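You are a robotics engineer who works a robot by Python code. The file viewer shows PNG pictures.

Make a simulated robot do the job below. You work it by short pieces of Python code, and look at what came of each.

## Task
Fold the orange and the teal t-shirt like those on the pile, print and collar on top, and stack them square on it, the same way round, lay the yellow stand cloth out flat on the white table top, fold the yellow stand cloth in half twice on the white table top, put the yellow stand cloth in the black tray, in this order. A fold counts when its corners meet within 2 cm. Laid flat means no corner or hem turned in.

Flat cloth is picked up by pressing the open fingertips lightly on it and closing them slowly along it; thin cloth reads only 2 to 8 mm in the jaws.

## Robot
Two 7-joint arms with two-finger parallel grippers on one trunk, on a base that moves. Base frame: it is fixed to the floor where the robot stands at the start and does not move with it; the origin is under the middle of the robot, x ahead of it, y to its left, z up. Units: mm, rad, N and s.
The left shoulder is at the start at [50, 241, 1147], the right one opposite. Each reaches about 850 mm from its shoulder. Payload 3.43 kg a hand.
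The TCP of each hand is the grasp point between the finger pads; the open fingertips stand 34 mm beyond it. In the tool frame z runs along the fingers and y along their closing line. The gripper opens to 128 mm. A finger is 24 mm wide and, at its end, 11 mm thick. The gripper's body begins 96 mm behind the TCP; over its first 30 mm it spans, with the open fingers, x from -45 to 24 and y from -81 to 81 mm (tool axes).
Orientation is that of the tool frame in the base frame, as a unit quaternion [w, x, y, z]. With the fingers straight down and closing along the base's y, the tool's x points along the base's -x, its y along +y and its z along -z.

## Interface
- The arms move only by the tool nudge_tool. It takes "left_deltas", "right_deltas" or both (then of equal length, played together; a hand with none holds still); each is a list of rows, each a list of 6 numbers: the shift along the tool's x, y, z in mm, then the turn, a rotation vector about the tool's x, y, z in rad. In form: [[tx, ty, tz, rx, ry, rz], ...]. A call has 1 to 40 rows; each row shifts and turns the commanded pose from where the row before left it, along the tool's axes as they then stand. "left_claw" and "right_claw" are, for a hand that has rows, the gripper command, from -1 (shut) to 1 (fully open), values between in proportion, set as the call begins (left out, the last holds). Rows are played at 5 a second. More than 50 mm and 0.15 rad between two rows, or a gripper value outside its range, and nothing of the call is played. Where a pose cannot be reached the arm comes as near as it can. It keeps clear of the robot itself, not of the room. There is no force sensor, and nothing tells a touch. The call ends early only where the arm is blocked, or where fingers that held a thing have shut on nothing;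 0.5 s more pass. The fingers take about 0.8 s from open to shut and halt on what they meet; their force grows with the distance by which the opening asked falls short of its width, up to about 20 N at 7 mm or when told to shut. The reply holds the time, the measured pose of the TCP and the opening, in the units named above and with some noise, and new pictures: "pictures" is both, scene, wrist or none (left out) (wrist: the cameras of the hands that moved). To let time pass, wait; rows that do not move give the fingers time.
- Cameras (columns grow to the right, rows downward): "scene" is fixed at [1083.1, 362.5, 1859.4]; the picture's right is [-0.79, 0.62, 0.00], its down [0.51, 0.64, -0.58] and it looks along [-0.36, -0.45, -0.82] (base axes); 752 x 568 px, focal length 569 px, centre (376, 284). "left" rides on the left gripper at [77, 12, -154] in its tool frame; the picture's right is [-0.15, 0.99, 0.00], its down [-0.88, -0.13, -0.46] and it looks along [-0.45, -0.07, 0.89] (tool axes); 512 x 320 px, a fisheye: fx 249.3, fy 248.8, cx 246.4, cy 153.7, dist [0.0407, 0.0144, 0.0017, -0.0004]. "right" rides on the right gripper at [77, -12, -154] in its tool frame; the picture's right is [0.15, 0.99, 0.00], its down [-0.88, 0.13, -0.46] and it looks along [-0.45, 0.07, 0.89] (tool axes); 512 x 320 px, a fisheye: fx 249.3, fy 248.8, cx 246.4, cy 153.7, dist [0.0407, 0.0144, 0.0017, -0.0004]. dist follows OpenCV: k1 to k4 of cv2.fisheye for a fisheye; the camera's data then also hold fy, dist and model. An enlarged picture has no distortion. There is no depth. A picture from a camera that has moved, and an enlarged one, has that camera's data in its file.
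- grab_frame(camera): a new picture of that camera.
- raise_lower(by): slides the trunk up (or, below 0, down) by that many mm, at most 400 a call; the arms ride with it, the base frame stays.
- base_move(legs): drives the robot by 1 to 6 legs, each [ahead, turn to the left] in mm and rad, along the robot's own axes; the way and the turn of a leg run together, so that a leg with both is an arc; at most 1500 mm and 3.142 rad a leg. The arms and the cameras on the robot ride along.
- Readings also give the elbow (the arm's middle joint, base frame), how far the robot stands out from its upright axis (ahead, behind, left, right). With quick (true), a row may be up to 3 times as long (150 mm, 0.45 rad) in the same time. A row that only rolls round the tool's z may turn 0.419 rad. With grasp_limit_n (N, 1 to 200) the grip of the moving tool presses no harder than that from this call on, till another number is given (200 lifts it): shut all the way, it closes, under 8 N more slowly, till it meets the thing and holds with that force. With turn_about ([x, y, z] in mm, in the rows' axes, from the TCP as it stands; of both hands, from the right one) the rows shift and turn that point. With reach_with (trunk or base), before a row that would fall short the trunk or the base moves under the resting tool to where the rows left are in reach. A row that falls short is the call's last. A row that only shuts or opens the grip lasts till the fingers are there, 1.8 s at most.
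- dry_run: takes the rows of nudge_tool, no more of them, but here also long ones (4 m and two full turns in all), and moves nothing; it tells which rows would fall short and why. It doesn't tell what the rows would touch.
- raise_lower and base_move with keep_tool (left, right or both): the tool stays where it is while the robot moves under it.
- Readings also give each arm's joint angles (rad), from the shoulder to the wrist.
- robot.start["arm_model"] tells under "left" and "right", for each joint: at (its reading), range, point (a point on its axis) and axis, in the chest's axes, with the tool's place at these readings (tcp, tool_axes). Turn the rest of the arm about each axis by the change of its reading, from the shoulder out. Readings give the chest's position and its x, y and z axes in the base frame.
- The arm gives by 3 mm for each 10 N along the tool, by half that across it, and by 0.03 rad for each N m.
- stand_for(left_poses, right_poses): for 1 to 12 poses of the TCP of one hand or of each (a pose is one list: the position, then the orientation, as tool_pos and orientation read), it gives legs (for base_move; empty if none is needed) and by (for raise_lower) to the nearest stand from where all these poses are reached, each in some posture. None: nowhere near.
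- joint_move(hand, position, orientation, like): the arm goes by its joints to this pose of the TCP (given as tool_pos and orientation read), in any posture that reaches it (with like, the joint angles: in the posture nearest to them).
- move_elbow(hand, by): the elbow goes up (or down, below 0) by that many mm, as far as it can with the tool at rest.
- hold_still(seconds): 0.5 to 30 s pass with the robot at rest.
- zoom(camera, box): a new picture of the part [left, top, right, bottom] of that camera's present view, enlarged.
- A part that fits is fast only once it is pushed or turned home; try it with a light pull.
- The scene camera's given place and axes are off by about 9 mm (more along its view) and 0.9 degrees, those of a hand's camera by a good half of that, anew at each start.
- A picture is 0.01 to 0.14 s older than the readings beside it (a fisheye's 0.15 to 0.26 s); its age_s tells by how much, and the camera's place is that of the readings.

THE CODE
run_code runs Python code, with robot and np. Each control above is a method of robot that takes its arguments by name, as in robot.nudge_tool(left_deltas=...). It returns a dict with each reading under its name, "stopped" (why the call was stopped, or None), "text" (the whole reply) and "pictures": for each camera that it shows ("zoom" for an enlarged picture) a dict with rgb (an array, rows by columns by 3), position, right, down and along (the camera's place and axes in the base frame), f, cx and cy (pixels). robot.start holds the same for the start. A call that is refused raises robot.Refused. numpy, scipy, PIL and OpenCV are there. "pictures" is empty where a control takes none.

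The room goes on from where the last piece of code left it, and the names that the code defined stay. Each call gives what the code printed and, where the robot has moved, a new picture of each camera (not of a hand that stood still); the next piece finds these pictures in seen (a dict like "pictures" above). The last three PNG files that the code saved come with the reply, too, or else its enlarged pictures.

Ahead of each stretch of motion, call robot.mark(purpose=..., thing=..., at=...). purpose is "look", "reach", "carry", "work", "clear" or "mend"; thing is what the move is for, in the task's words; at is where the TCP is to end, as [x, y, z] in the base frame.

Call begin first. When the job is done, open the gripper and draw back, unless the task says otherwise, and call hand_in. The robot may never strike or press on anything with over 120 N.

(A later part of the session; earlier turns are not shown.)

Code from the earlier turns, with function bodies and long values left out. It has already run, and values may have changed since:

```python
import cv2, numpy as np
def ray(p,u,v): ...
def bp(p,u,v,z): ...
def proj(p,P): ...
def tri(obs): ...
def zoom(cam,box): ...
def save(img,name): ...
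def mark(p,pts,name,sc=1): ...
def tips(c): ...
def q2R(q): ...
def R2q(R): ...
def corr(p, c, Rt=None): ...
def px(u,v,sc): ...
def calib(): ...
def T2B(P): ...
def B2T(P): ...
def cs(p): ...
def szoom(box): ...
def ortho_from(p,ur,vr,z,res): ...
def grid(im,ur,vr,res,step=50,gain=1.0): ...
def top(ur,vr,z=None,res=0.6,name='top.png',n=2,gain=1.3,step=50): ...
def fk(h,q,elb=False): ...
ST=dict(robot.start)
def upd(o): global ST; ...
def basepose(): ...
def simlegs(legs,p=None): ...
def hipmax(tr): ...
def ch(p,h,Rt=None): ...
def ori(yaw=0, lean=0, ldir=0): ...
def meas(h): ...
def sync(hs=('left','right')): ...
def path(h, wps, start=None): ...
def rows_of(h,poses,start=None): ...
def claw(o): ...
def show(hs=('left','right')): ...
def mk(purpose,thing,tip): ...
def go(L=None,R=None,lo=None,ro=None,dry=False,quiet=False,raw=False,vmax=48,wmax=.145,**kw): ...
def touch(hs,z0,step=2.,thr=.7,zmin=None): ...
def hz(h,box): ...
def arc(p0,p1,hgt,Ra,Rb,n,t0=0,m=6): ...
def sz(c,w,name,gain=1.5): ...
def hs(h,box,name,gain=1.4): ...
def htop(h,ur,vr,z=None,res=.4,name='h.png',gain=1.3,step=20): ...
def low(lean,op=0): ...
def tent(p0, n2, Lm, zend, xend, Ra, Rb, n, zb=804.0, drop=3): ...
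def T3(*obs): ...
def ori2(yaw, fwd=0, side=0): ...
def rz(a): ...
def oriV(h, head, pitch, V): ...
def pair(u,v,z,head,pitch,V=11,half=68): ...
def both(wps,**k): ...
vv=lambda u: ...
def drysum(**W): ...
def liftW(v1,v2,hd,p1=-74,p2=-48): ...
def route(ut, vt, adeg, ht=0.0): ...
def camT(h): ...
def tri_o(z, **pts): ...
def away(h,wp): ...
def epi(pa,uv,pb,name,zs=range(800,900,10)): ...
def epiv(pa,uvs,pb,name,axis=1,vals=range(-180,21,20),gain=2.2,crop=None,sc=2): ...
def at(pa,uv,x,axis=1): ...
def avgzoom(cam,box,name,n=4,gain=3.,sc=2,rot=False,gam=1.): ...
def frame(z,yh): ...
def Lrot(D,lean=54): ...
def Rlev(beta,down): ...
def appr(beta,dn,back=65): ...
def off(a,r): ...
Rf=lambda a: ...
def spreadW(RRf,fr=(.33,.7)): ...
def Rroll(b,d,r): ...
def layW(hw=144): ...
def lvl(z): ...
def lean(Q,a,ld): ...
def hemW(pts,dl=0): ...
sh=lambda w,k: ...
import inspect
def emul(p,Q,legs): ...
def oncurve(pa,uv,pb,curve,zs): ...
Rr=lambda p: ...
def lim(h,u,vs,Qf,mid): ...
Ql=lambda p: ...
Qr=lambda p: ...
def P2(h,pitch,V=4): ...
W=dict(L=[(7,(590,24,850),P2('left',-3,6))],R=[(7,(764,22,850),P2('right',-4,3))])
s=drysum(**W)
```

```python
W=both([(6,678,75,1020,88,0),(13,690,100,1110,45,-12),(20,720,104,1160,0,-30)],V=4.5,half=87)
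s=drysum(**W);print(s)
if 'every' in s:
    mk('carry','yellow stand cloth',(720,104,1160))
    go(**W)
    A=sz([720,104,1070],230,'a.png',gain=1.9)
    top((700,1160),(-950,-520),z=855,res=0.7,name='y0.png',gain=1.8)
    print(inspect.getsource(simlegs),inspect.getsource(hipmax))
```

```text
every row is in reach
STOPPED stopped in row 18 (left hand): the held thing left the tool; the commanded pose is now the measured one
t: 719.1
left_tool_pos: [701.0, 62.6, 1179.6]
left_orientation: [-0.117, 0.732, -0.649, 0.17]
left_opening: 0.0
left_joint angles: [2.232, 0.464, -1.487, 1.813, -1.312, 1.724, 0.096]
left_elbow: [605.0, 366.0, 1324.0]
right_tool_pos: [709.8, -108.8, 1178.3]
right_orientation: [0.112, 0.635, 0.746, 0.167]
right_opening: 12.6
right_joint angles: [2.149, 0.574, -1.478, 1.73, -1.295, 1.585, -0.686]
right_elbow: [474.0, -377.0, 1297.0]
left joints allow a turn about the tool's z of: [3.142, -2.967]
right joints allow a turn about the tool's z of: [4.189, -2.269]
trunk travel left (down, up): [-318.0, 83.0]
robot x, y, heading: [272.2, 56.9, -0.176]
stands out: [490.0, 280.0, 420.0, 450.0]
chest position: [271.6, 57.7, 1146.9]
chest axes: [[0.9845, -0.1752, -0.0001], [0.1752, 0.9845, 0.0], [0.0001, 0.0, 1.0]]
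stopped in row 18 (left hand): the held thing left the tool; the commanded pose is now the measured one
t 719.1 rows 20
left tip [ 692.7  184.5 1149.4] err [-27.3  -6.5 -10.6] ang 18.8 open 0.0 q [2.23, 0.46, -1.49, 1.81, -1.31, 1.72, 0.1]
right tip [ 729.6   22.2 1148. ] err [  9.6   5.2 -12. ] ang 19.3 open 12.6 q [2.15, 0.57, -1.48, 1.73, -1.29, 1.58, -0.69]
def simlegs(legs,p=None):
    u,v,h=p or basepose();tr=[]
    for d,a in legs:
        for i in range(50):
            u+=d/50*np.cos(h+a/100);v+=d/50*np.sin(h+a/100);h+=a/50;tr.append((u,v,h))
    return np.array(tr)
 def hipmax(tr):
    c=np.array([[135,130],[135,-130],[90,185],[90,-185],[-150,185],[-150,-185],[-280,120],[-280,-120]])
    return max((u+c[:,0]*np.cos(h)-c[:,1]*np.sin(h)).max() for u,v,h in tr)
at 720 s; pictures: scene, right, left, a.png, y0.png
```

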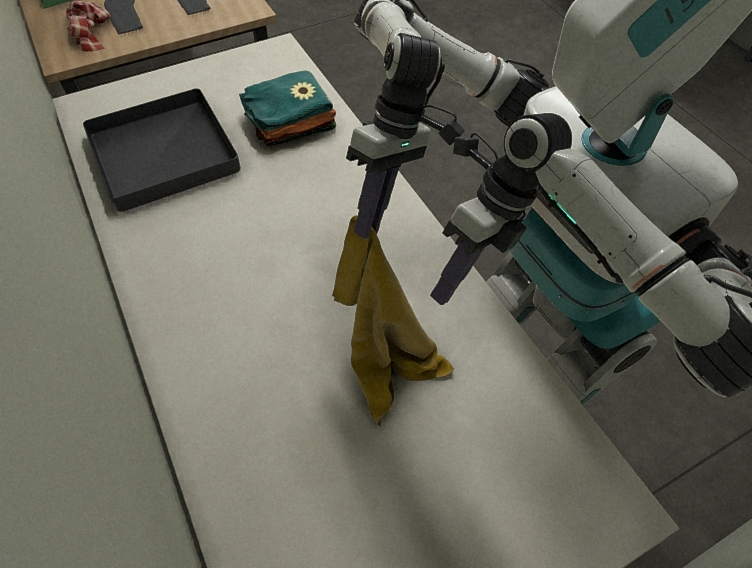

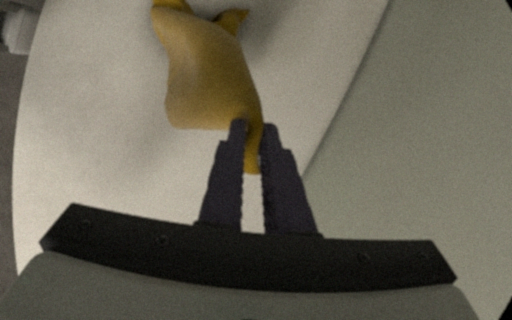

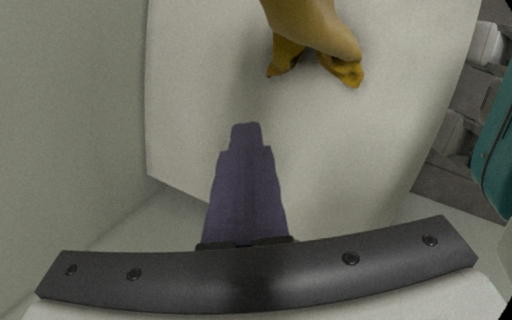

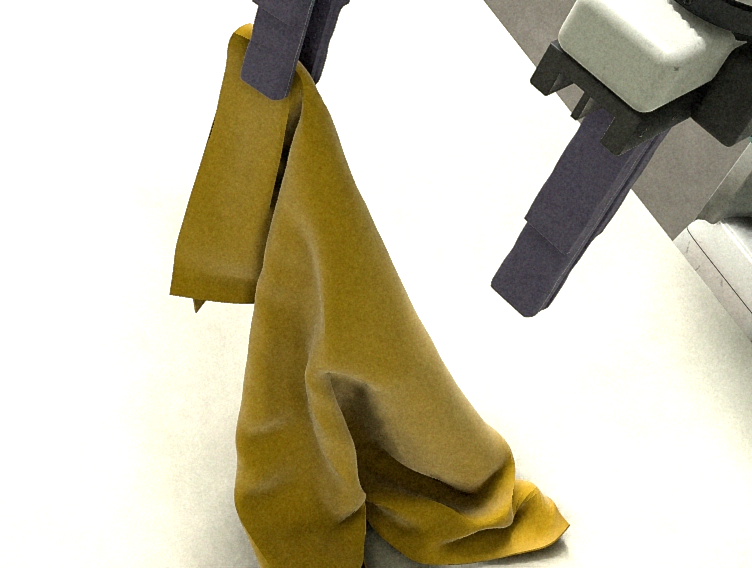

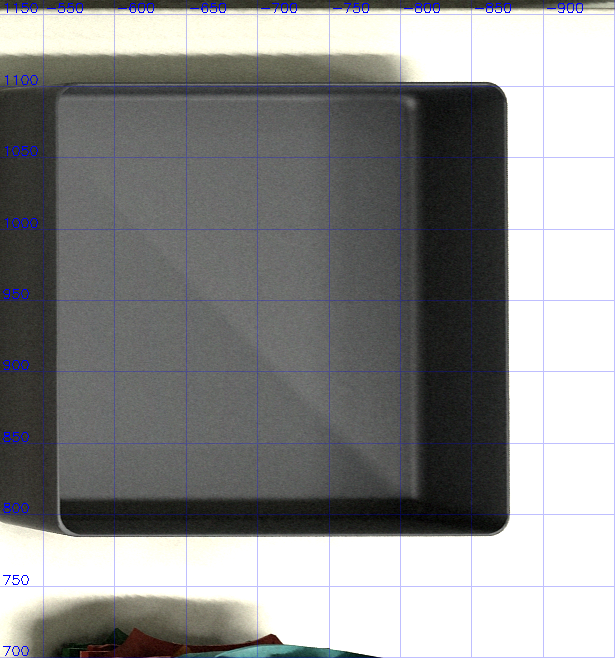

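```python
sync(['left','right']);show()
A=sz([700,150,880],200,'a.png',gain=1.9)
Lz=hs('left',[230,0,390,120],'l.png',gain=2.0)
C=hs('right',[120,0,300,180],'r.png',gain=2.1)
```

```text
left tip [ 692.7  184.5 1149.4] err [0. 0. 0.] ang 0.0 open 0.0 q [2.23, 0.46, -1.49, 1.81, -1.31, 1.72, 0.1]
right tip [ 729.6   22.2 1148. ] err [0. 0. 0.] ang 0.0 open 12.6 q [2.15, 0.57, -1.48, 1.73, -1.29, 1.58, -0.69]
at 722 s; pictures: a.png, l.png, r.png
```

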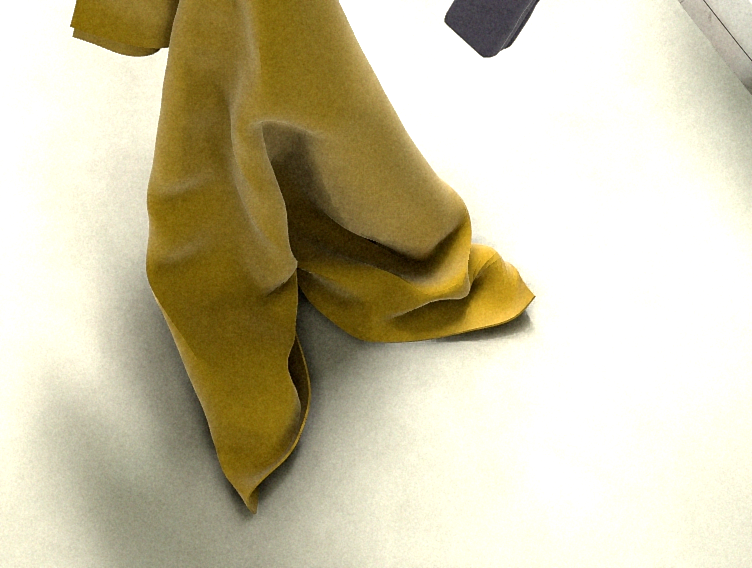

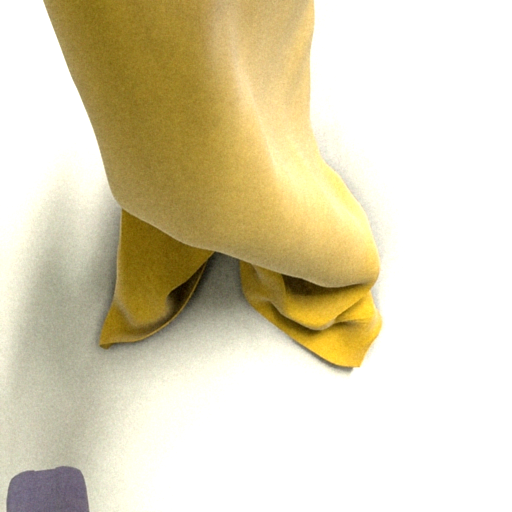

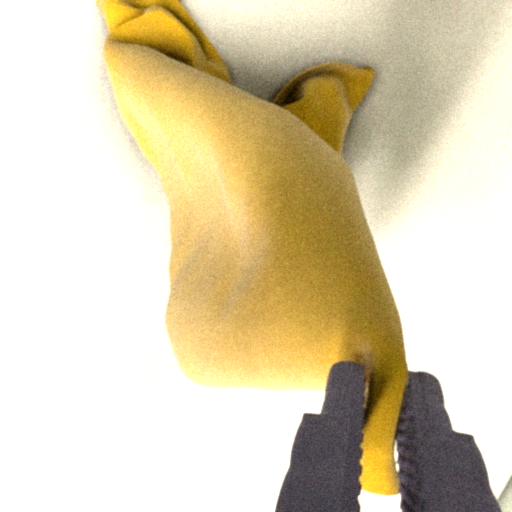

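```python
print(T3((A,254,512),(Lz,100,346)),T3((A,535,297),(Lz,360,367)))
W=dict(L=[(14,(790,235,960),ori(40,8,170))],
       R=[(5,(740,-60,1070),oriV('right',50,-22,3)),(11,(755,-165,950),oriV('right',80,-15,2)),(16,(765,-225,850),oriV('right',85,-12,2))])
s=drysum(**W);print(s)
if 'every' in s:
    mk('mend','yellow stand cloth',(765,-225,850))
    go(**W,lo=30)
    top((520,900),(-330,280),z=808,res=0.7,name='y0.png',gain=1.7)
```

```text
(array([795.6, 199.6, 802.9]), [np.float64(2.2), np.float64(2.2)]) (array([605.8, 168.7, 811.2]), [np.float64(0.2), np.float64(0.2)])
every row is in reach
t 725.1 rows 16
left tip [789.2 234.9 960.2] err [-0.8 -0.1  0.2] ang 0.3 open 29.9 q [1.79, 0.53, -1.62, 1.55, -1.49, 1.54, -1.43]
right tip [ 763.8 -225.5  849.9] err [-1.2 -0.5 -0.1] ang 0.3 open 13.3 q [1.52, 1.01, -1.6, 1.45, -1.39, 1.42, -2.64]
at 725 s; pictures: scene, right, left, y0.png
```

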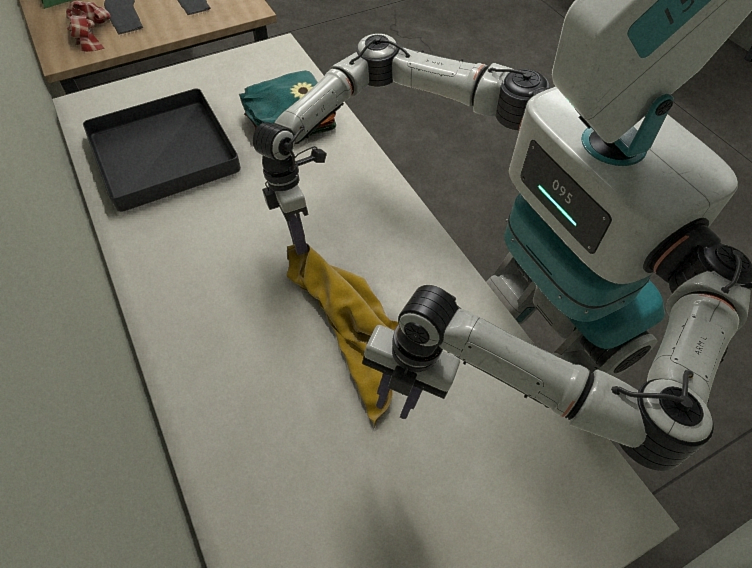

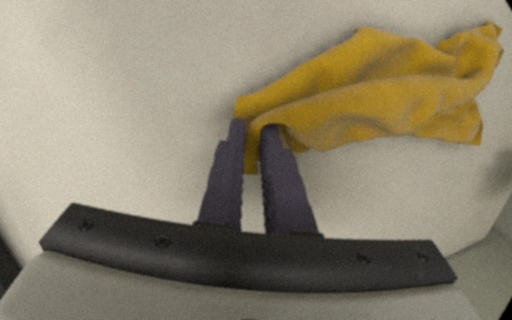

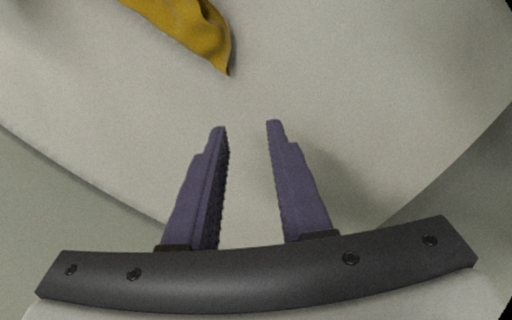

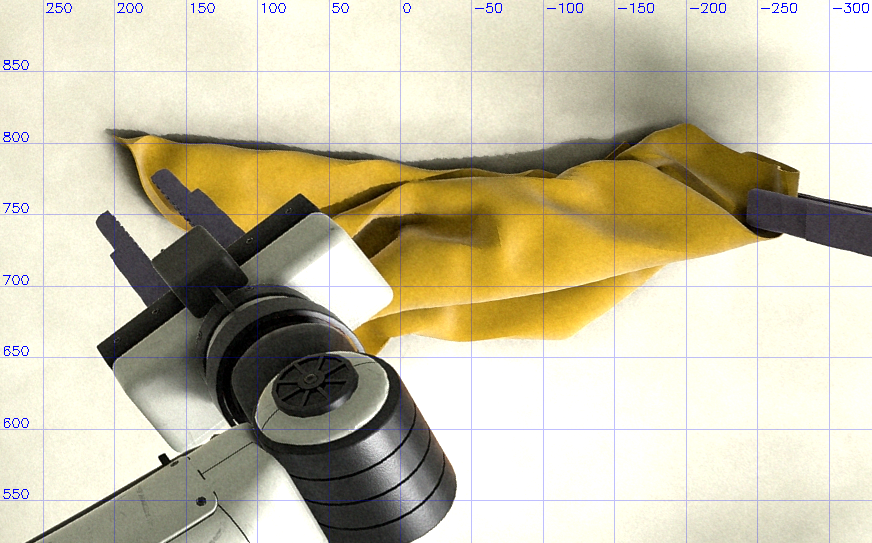

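```python
W=dict(R=[(2,None,None),(6,(765,-240,915),ori(-10,8,270)),(18,(600,20,935),ori(-120,4,270))])
s=drysum(**W);print(s)
if 'every' in s:
    mk('mend','yellow stand cloth',(600,20,935))
    go(**W,ro=32)
    A=sz([780,175,815],80,'a.png',gain=1.9)
    Lz=hs('left',[165,0,265,90],'l.png',gain=2.0)
    htop('right',(520,760),(0,240),z=810,res=0.4,name='r.png',gain=2.0)
```

```text
every row is in reach
t 730.3 rows 21
right tip [599.5  19.9 935. ] err [-0.5 -0.1 -0. ] ang 0.4 open 32.0 q [1.81, 0.6, -1.62, 2.13, -1.35, 1.47, 0.48]
at 730 s; pictures: scene, right, a.png, l.png, r.png
```

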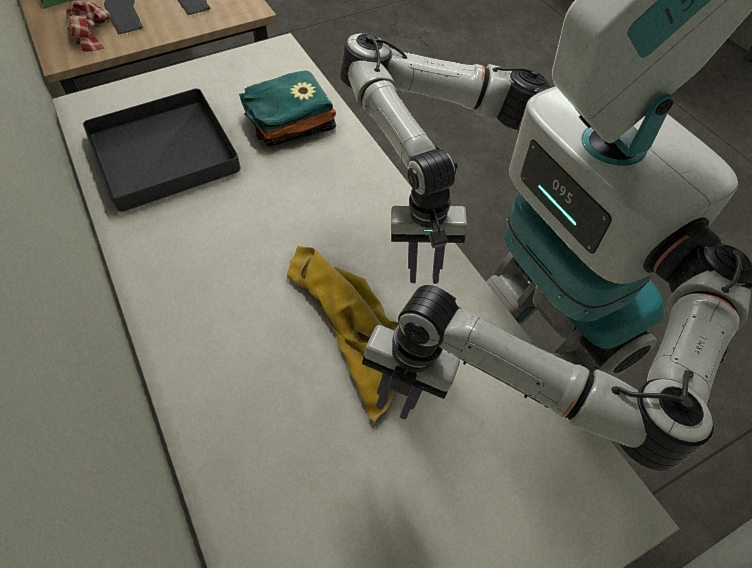

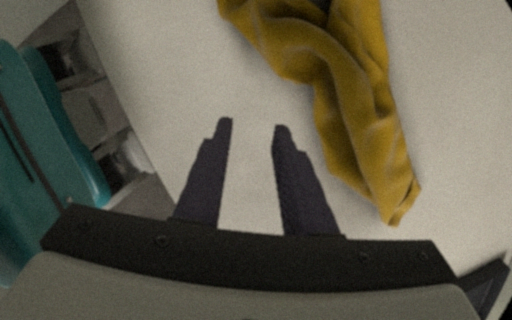

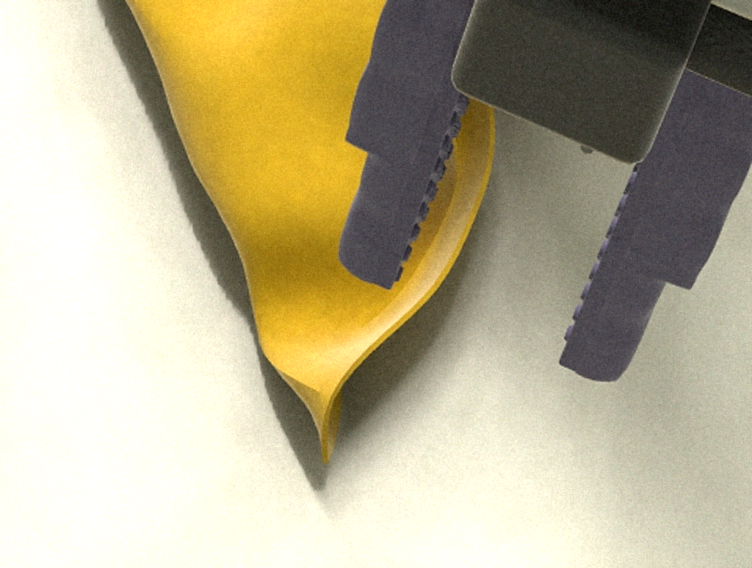

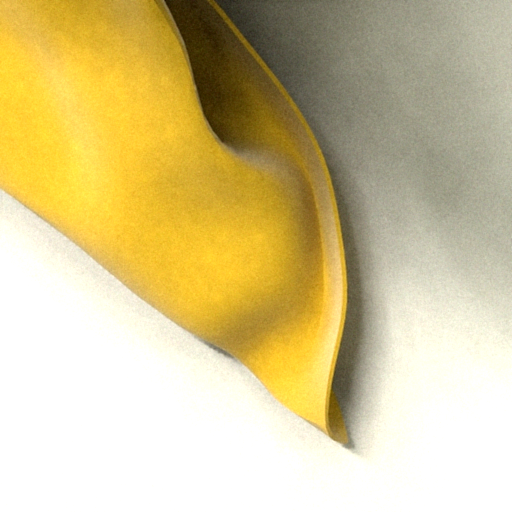

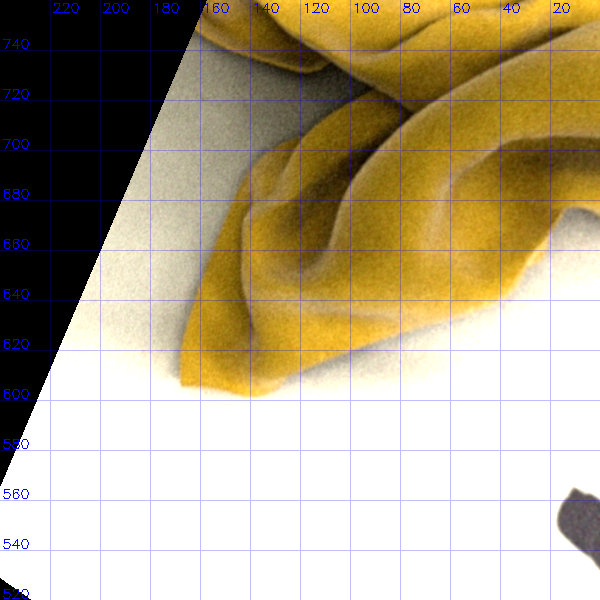

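```python
print('tip',T3((A,326,463),(Lz,347,444)))
Lc=[(329,433),(331,390),(339,340),(345,290),(340,230),(325,165),(295,110),(250,50),(212,0)]
for uv in [(328,405),(345,375),(385,337),(430,295),(465,240),(488,175),(493,120)]:
    a=oncurve(A,uv,Lz,Lc,np.arange(795,860,.25));print(uv,round(a[0],1),a[1].round(1))
C=hs('right',[190,0,330,100],'r.png',gain=2.1)
```

```text
tip (array([804.2, 201. , 804.2]), [np.float64(0.3), np.float64(0.3)])
(328, 405) 3.5 [800.7 194.4 816.8]
(345, 375) 4.0 [797.1 194.4 828.5]
(385, 337) 0.2 [784.9 188.8 821.8]
(430, 295) 0.0 [770.8 182.5 814. ]
(465, 240) 0.0 [757.4 173.3 808.2]
(488, 175) 0.2 [746.2 162.8 808. ]
(493, 120) 0.0 [740.  153.7 811. ]
at 730 s; pictures: r.png
```

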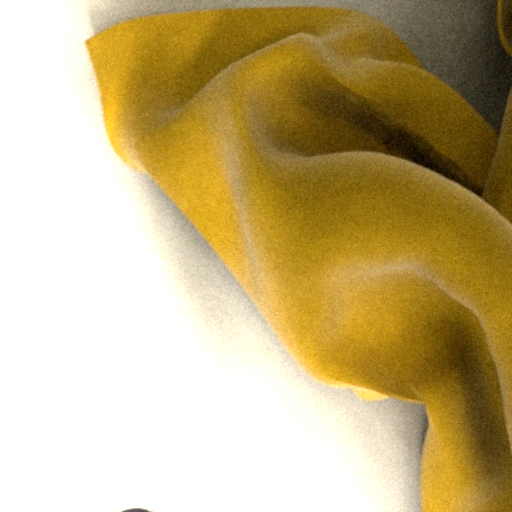

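```python
QA=ori(25,2,115)
W=dict(L=[(6,(786,186,845),QA),(10,(787,184,803),None)])
s=drysum(**W);print(s)
if 'every' in s:
    mk('mend','yellow stand cloth',(787,184,803))
    go(**W,lo=26)
    Lz=hs('left',[200,80,300,180],'l.png',gain=2.0)
    A=sz([640,150,815],110,'a.png',gain=1.9)
```

```text
every row is in reach
t 732.7 rows 10
left tip [786.4 183.9 803.1] err [-0.6 -0.1  0.1] ang 0.3 open 25.8 q [1.5, 0.34, -1.71, 1.33, -1.58, 1.36, -1.71]
at 733 s; pictures: scene, left, l.png, a.png
```

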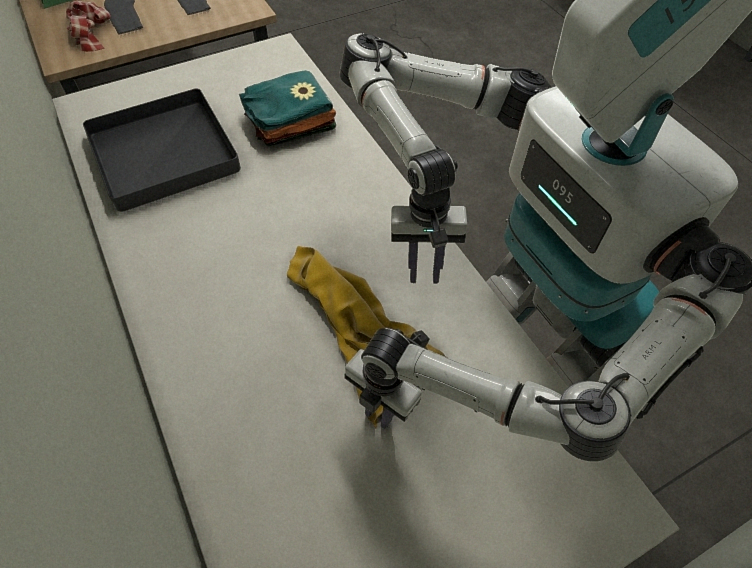

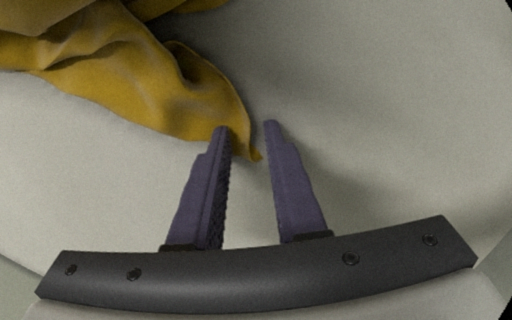

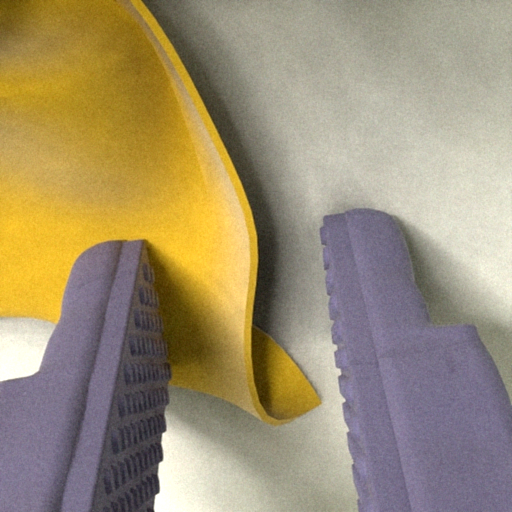

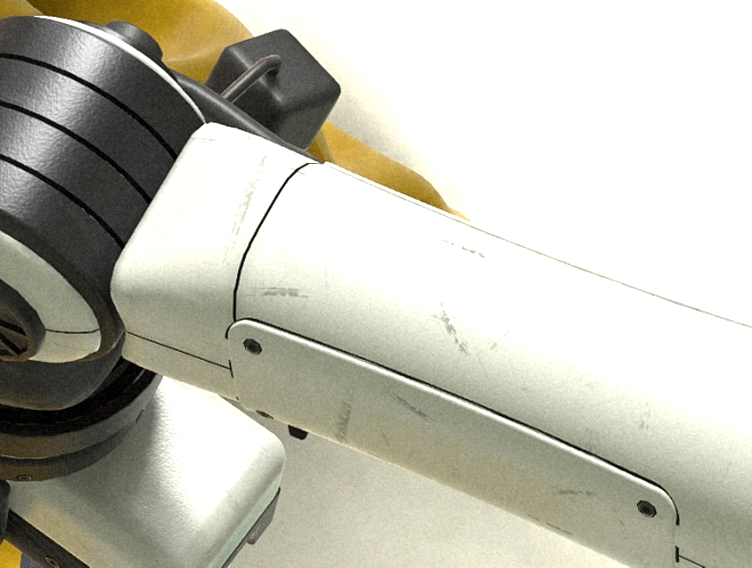

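```python
go(L=[(2,(782,183,803),None),(6,None,None)],lo=0,grasp_limit_n=7)
Lz=hs('left',[200,80,300,180],'l0.png',gain=2.0)
if 1<ST['left_opening']<6:
    mk('mend','yellow stand cloth',(800,235,860))
    go(L=[(2,None,None),(8,(800,232,860),ori(40,14,70))],lo=0,grasp_limit_n=18)
    Lz=hs('left',[190,60,310,180],'l.png',gain=2.0)
    A=sz([640,150,815],110,'a.png',gain=1.9)
```

```text
t 734.4 rows 6
left tip [781.3 182.7 803.3] err [-0.7 -0.3  0.3] ang 0.2 open 11.6 q [1.51, 0.35, -1.72, 1.36, -1.59, 1.36, -1.69]
at 734 s; pictures: scene, left, l0.png
```

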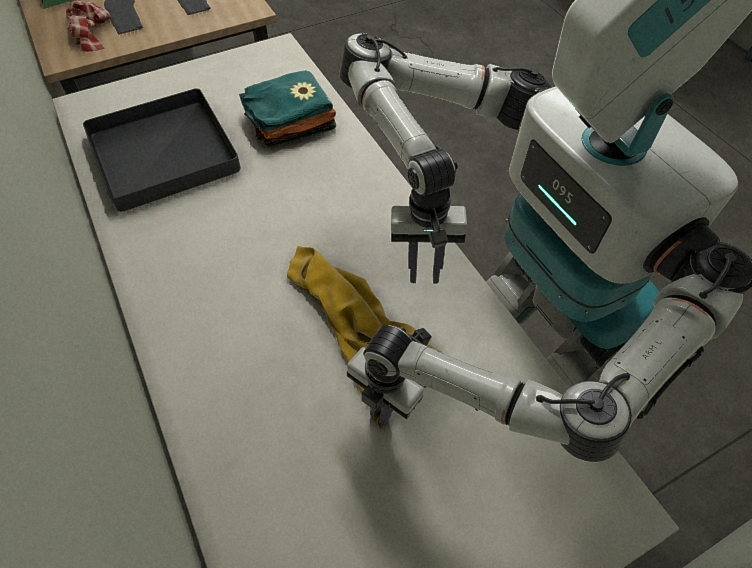

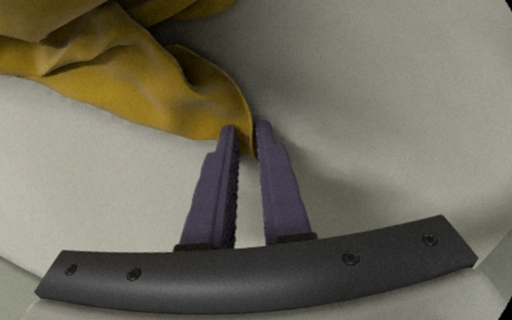

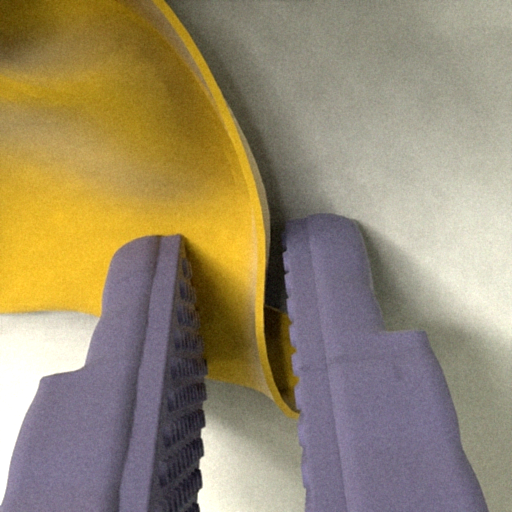

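```python
go(L=[(3,None,None)],lo=0,grasp_limit_n=18)
if 1<ST['left_opening']<6:
    mk('mend','yellow stand cloth',(800,232,860))
    go(L=[(7,(800,232,860),ori(40,14,70))])
Lz=hs('left',[190,60,310,180],'l.png',gain=2.0)
A=sz([640,150,815],110,'a.png',gain=1.9)
```

```text
t 735.3 rows 3
left tip [782.  183.1 804.7] err [-0.   0.1  1.7] ang 0.3 open 2.4 q [1.51, 0.35, -1.72, 1.36, -1.59, 1.36, -1.68]
t 737.1 rows 7
left tip [799.9 232.2 859.7] err [-0.1  0.2 -0.3] ang 0.2 open 2.0 q [1.52, 0.52, -1.58, 1.25, -1.37, 1.44, -1.73]
at 737 s; pictures: scene, left, l.png, a.png
```

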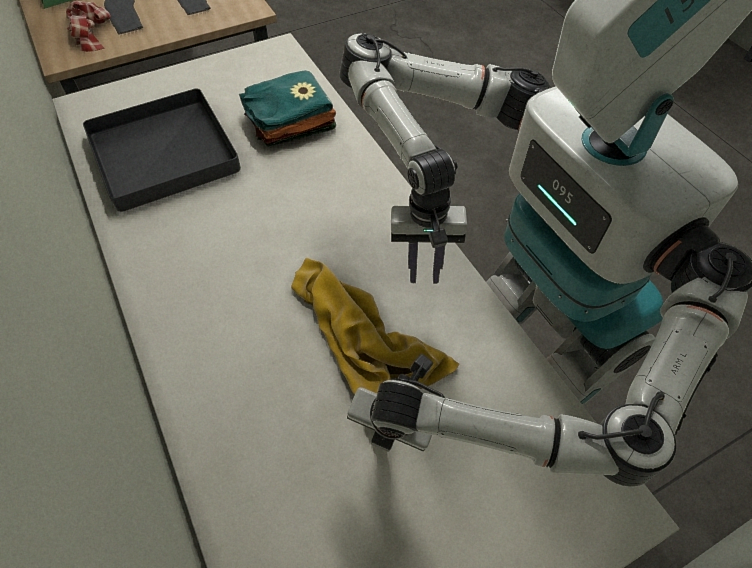

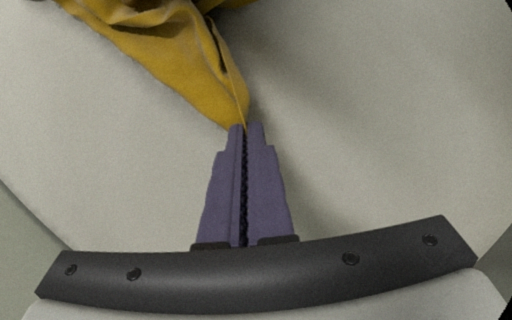

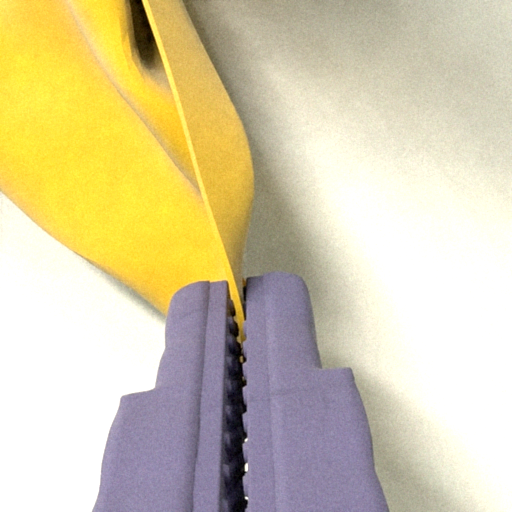

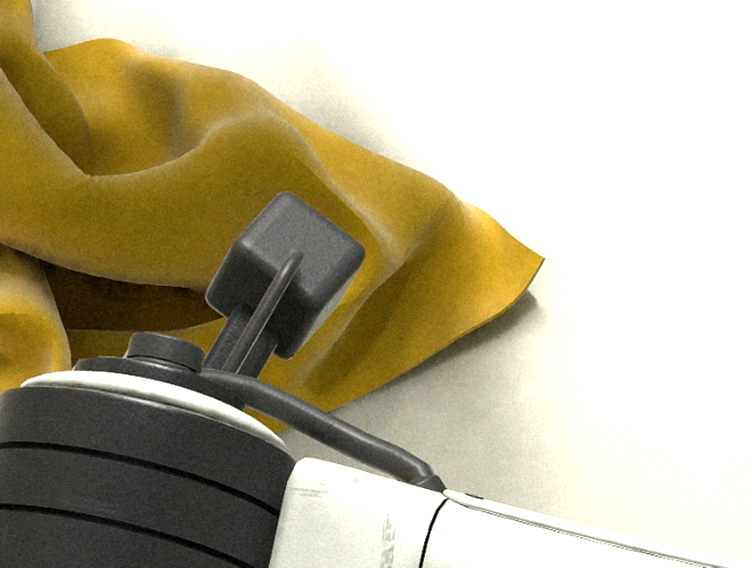

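```python
C=hs('right',[190,0,300,70],'r.png',gain=2.1)
print(at(A,(544,259),811,2),at(A,(512,305),806,2),at(A,(440,352),803,2),at(A,(332,411),803,2),at(A,(475,207),806,2))
```

```text
[590.3 163.8 811. ] [604.9 170.3 806. ] [630.8 172.3 803. ] [668.7 173.7 803. ] [597.2 137.7 806. ]
at 737 s; pictures: r.png
```

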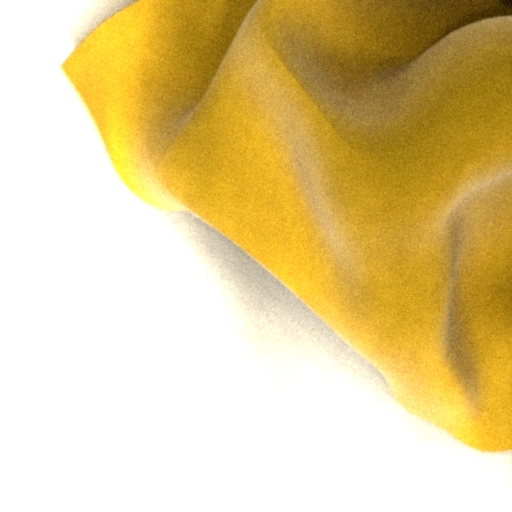

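```python
print(T3((A,544,259),(C,62,66)))
Cc=[(62,66),(80,43),(100,24),(135,0)]
for uv in [(530,283),(512,305),(480,328)]:
    a=oncurve(A,uv,C,Cc,np.arange(795,860,.25));print(uv,round(a[0],1),a[1].round(1))
QB=ori(-172,4,120)
W=dict(R=[(8,(604,155,850),QB),(12,(604,158,802.5),None)])
print(drysum(**W))
```

```text
(array([591.9, 165.4, 815.4]), [np.float64(0.2), np.float64(0.2)])
(530, 283) 0.2 [598.9 169.1 812.8]
(512, 305) 0.3 [606.4 171.6 809.8]
(480, 328) 12.2 [617.3 172.2 806. ]
every row is in reach
at 737 s; pictures: scene
```

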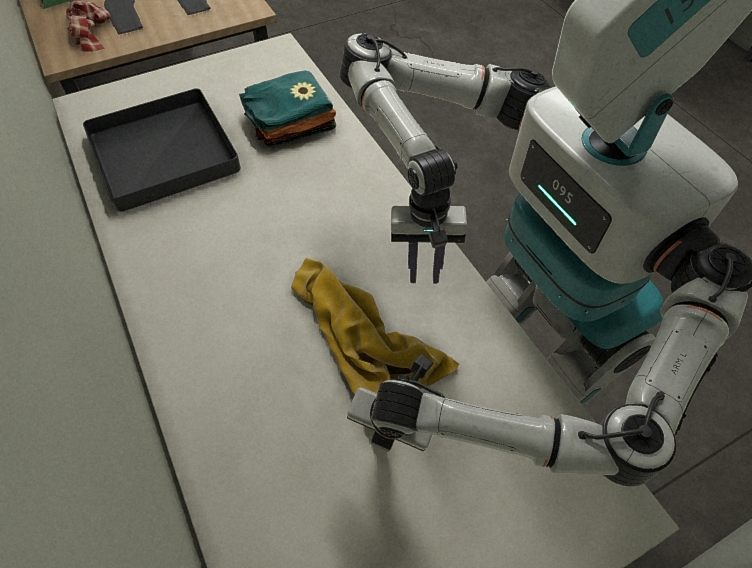

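```python
QB=ori(-170,3,100)
W=dict(R=[(8,(604,157,850),QB),(12,(605,160,802.3),None)])
s=drysum(**W);print(s)
if 'every' in s:
    mk('mend','yellow stand cloth',(605,160,802))
    go(**W,ro=28)
    C=hs('right',[205,80,305,180],'r0.png',gain=2.1)
    go(R=[(5,None,None)],ro=0,grasp_limit_n=7,quiet=True)
    go(R=[(2,None,None)],ro=0,grasp_limit_n=18)
    C=hs('right',[205,80,305,180],'r.png',gain=2.1)
```

```text
every row is in reach
t 739.9 rows 12
right tip [603.8 159.9 803.1] err [-1.2 -0.1  0.8] ang 0.4 open 28.2 q [1.64, -0.02, -1.87, 1.69, -1.54, 1.31, 1.51]
t 743.6 rows 2
right tip [603.7 160.2 803.4] err [-1.3  0.2  1.1] ang 0.1 open 2.0 q [1.64, -0.02, -1.87, 1.69, -1.54, 1.32, 1.52]
at 744 s; pictures: scene, right, r0.png, r.png
```

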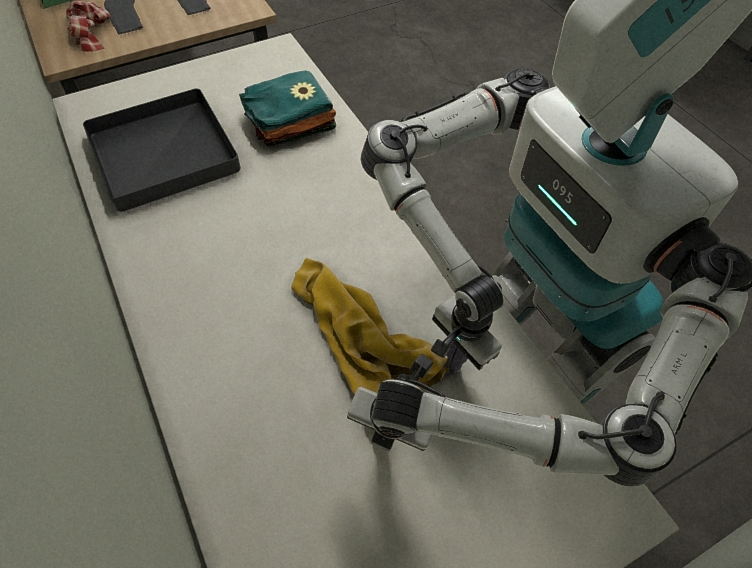

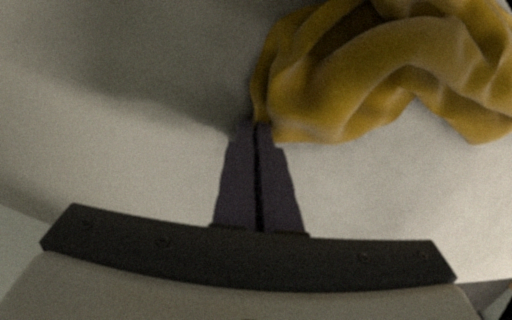

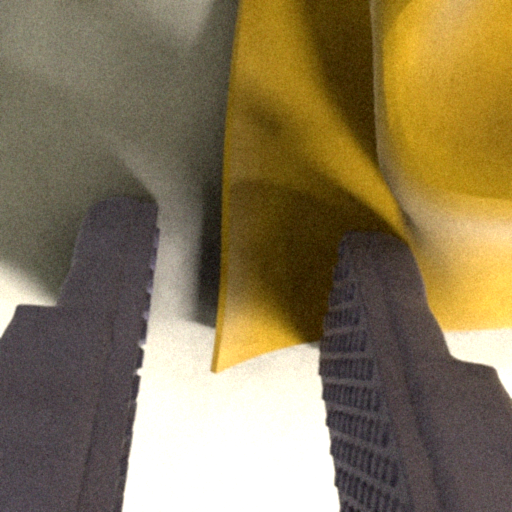

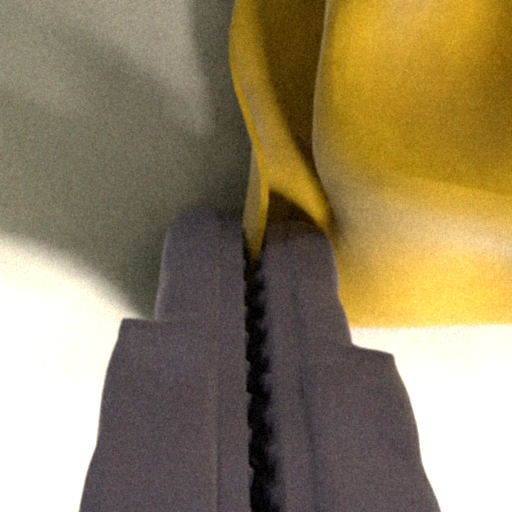

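```python
l3,r3=pair(800,104,1190,0,-42,V=3,half=165);l4,r4=pair(890,104,1315,0,-62,V=3,half=169)
W=dict(L=[(7,(795,258,945),ori(55,10,90)),(14,(790,275,1075),ori(78,18,170)),(19,*l3),(26,*l4)],
       R=[(7,(640,85,925),ori(-148,6,220)),(14,(735,-25,1075),ori(-108,20,190)),(19,*r3),(26,*r4)])
s=drysum(**W);print(s)
if 'every' in s:
    mk('mend','yellow stand cloth',(890,104,1315))
    go(**W)
    A=sz([880,104,1050],520,'a.png',gain=1.8)
```

```text
every row is in reach
t 749.3 rows 26
left tip [ 889.8  273.1 1314.5] err [-0.2  0.1 -0.5] ang 0.2 open 2.0 q [2.2, 0.65, -1.46, 1.58, -1.9, 1.37, -0.63]
right tip [ 889.9  -64.6 1315.3] err [-0.1  0.4  0.3] ang 0.2 open 2.0 q [2.21, 0.64, -1.48, 1.58, -1.9, 1.36, -0.62]
at 749 s; pictures: scene, right, left, a.png
```

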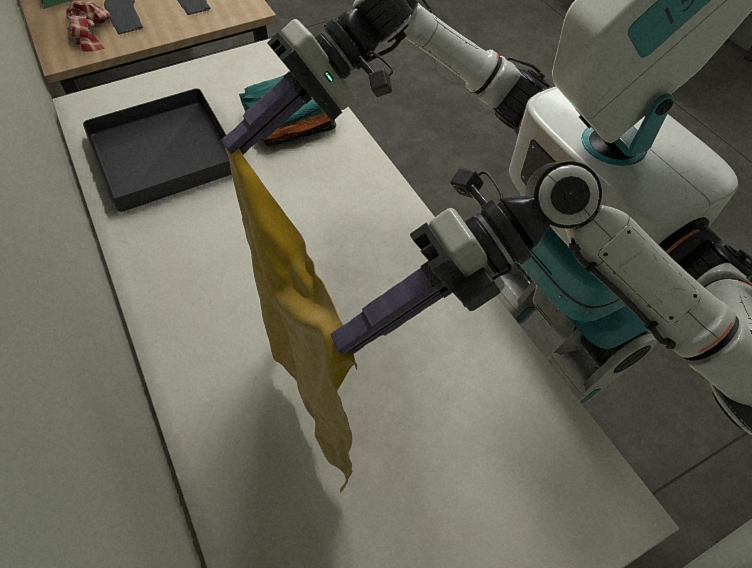

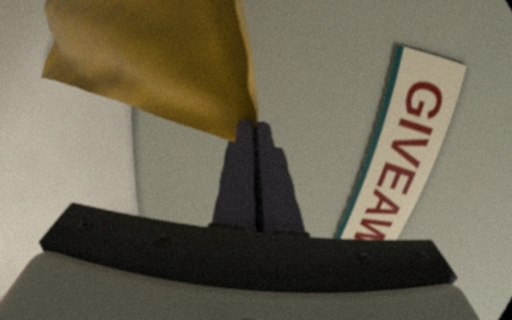

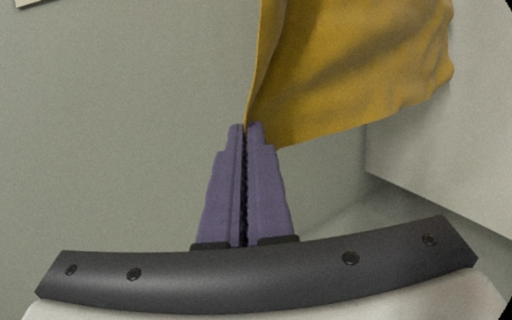

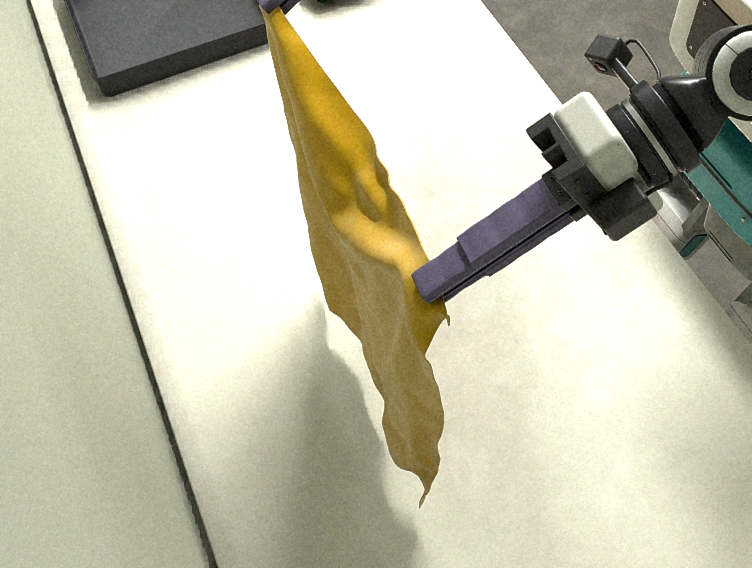

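```python
vc=104
W=both([(8,1055,vc,1302,0,-70),(10,1055,vc,1297,0,-70),(14,1005,vc,1258,0,-66),(19,895,vc,1148,0,-55),(24,790,vc,1045,0,-40),(29,685,vc,945,0,-25),(34,590,vc,855,0,-8),(38,548,vc,818,0,-2)],V=3,half=171)
s=drysum(**W);print(s)
if 'every' in s:
    mk('mend','yellow stand cloth',(548,vc,818))
    go(**W)
    top((480,1100),(-160,360),z=802,res=0.8,name='y0.png',gain=1.6)
    A=sz([560,104,810],270,'a.png',gain=1.8)
```

```text
every row is in reach
t 761.0 rows 38
left tip [545.9 275.4 818.2] err [-2.1  0.4  0.2] ang 0.2 open 2.0 q [1.59, 0.94, -1.86, 2.45, -1.81, 1.33, -0.03]
right tip [546.4 -66.8 819.3] err [-1.6  0.2  1.3] ang 0.4 open 2.0 q [1.61, 0.93, -1.88, 2.45, -1.8, 1.32, -0.03]
at 761 s; pictures: scene, right, left, y0.png, a.png
```

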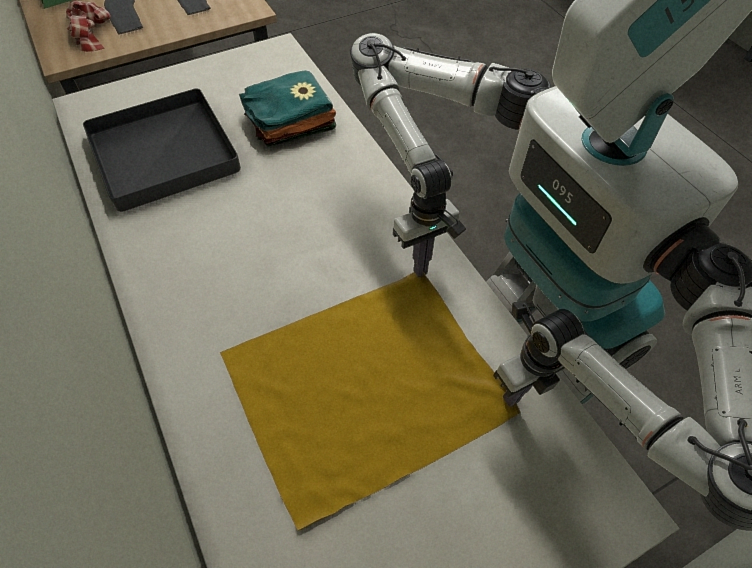

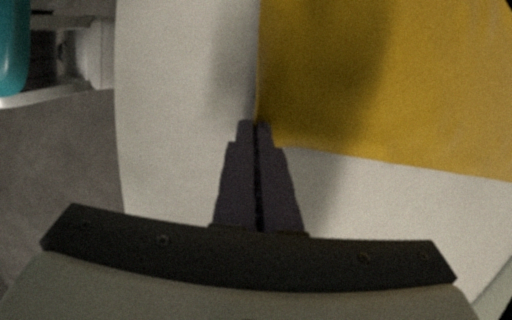

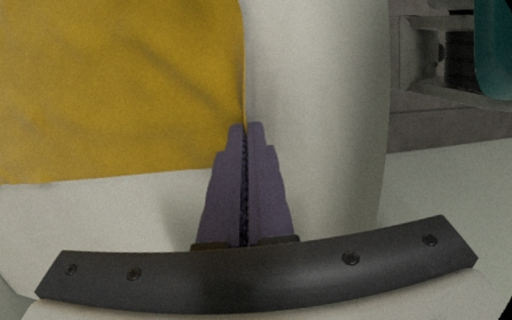

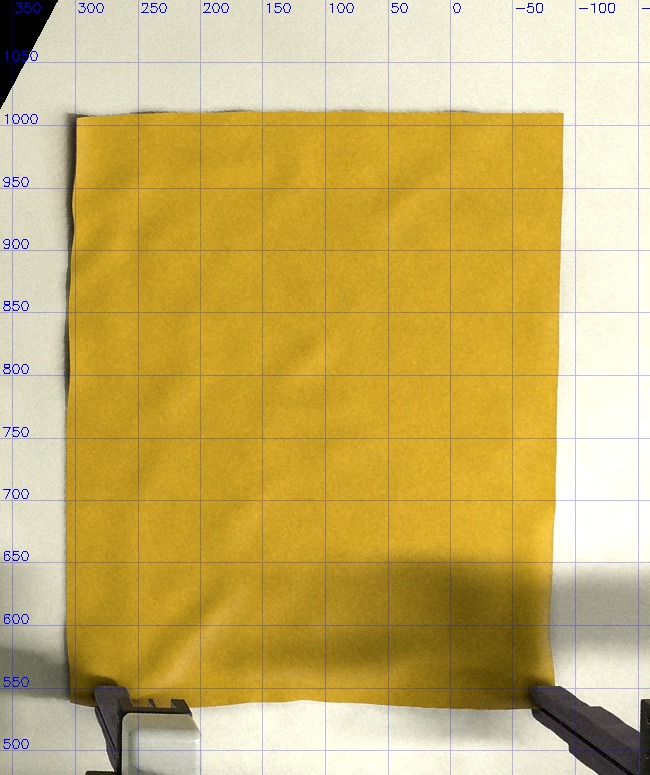

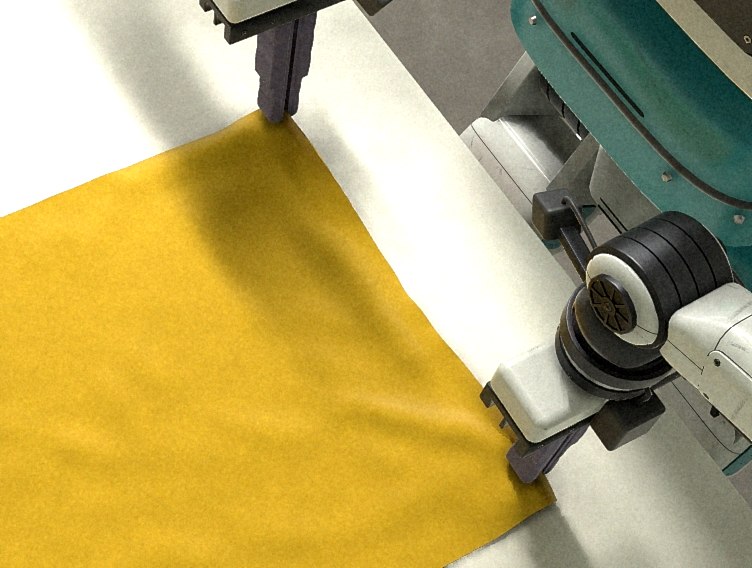

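```python
W=dict(L=[(2,None,None),(4,(543,277,824),None),(8,(548,287,865),oriV('left',0,0,0))],
       R=[(2,None,None),(4,(543,-67,824),None),(8,(548,-67,865),oriV('right',0,0,0))])
s=drysum(**W);print(s)
if 'every' in s:
    mk('clear','yellow stand cloth',(548,287,865))
    go(**W,lo=28,ro=28)
    upd(robot.hold_still(seconds=1.5));sync(['left','right'])
    top((480,1100),(-160,360),z=802,res=0.8,name='y0.png',gain=1.6)
    htop('left',(500,620),(230,350),z=803,res=0.25,name='l.png',gain=1.8)
    htop('right',(500,620),(-120,0),z=803,res=0.25,name='r.png',gain=2.0)
```

```text
every row is in reach
t 763.4 rows 8
left tip [546.3 287.  865.9] err [-1.7 -0.   0.9] ang 0.2 open 27.9 q [1.7, 0.94, -1.76, 2.44, -1.58, 1.46, -0.07]
right tip [546.7 -66.8 866.1] err [-1.3  0.2  1.1] ang 0.5 open 27.9 q [1.72, 0.89, -1.77, 2.43, -1.58, 1.44, -0.03]
at 765 s; pictures: scene, right, left, y0.png, l.png, r.png
```

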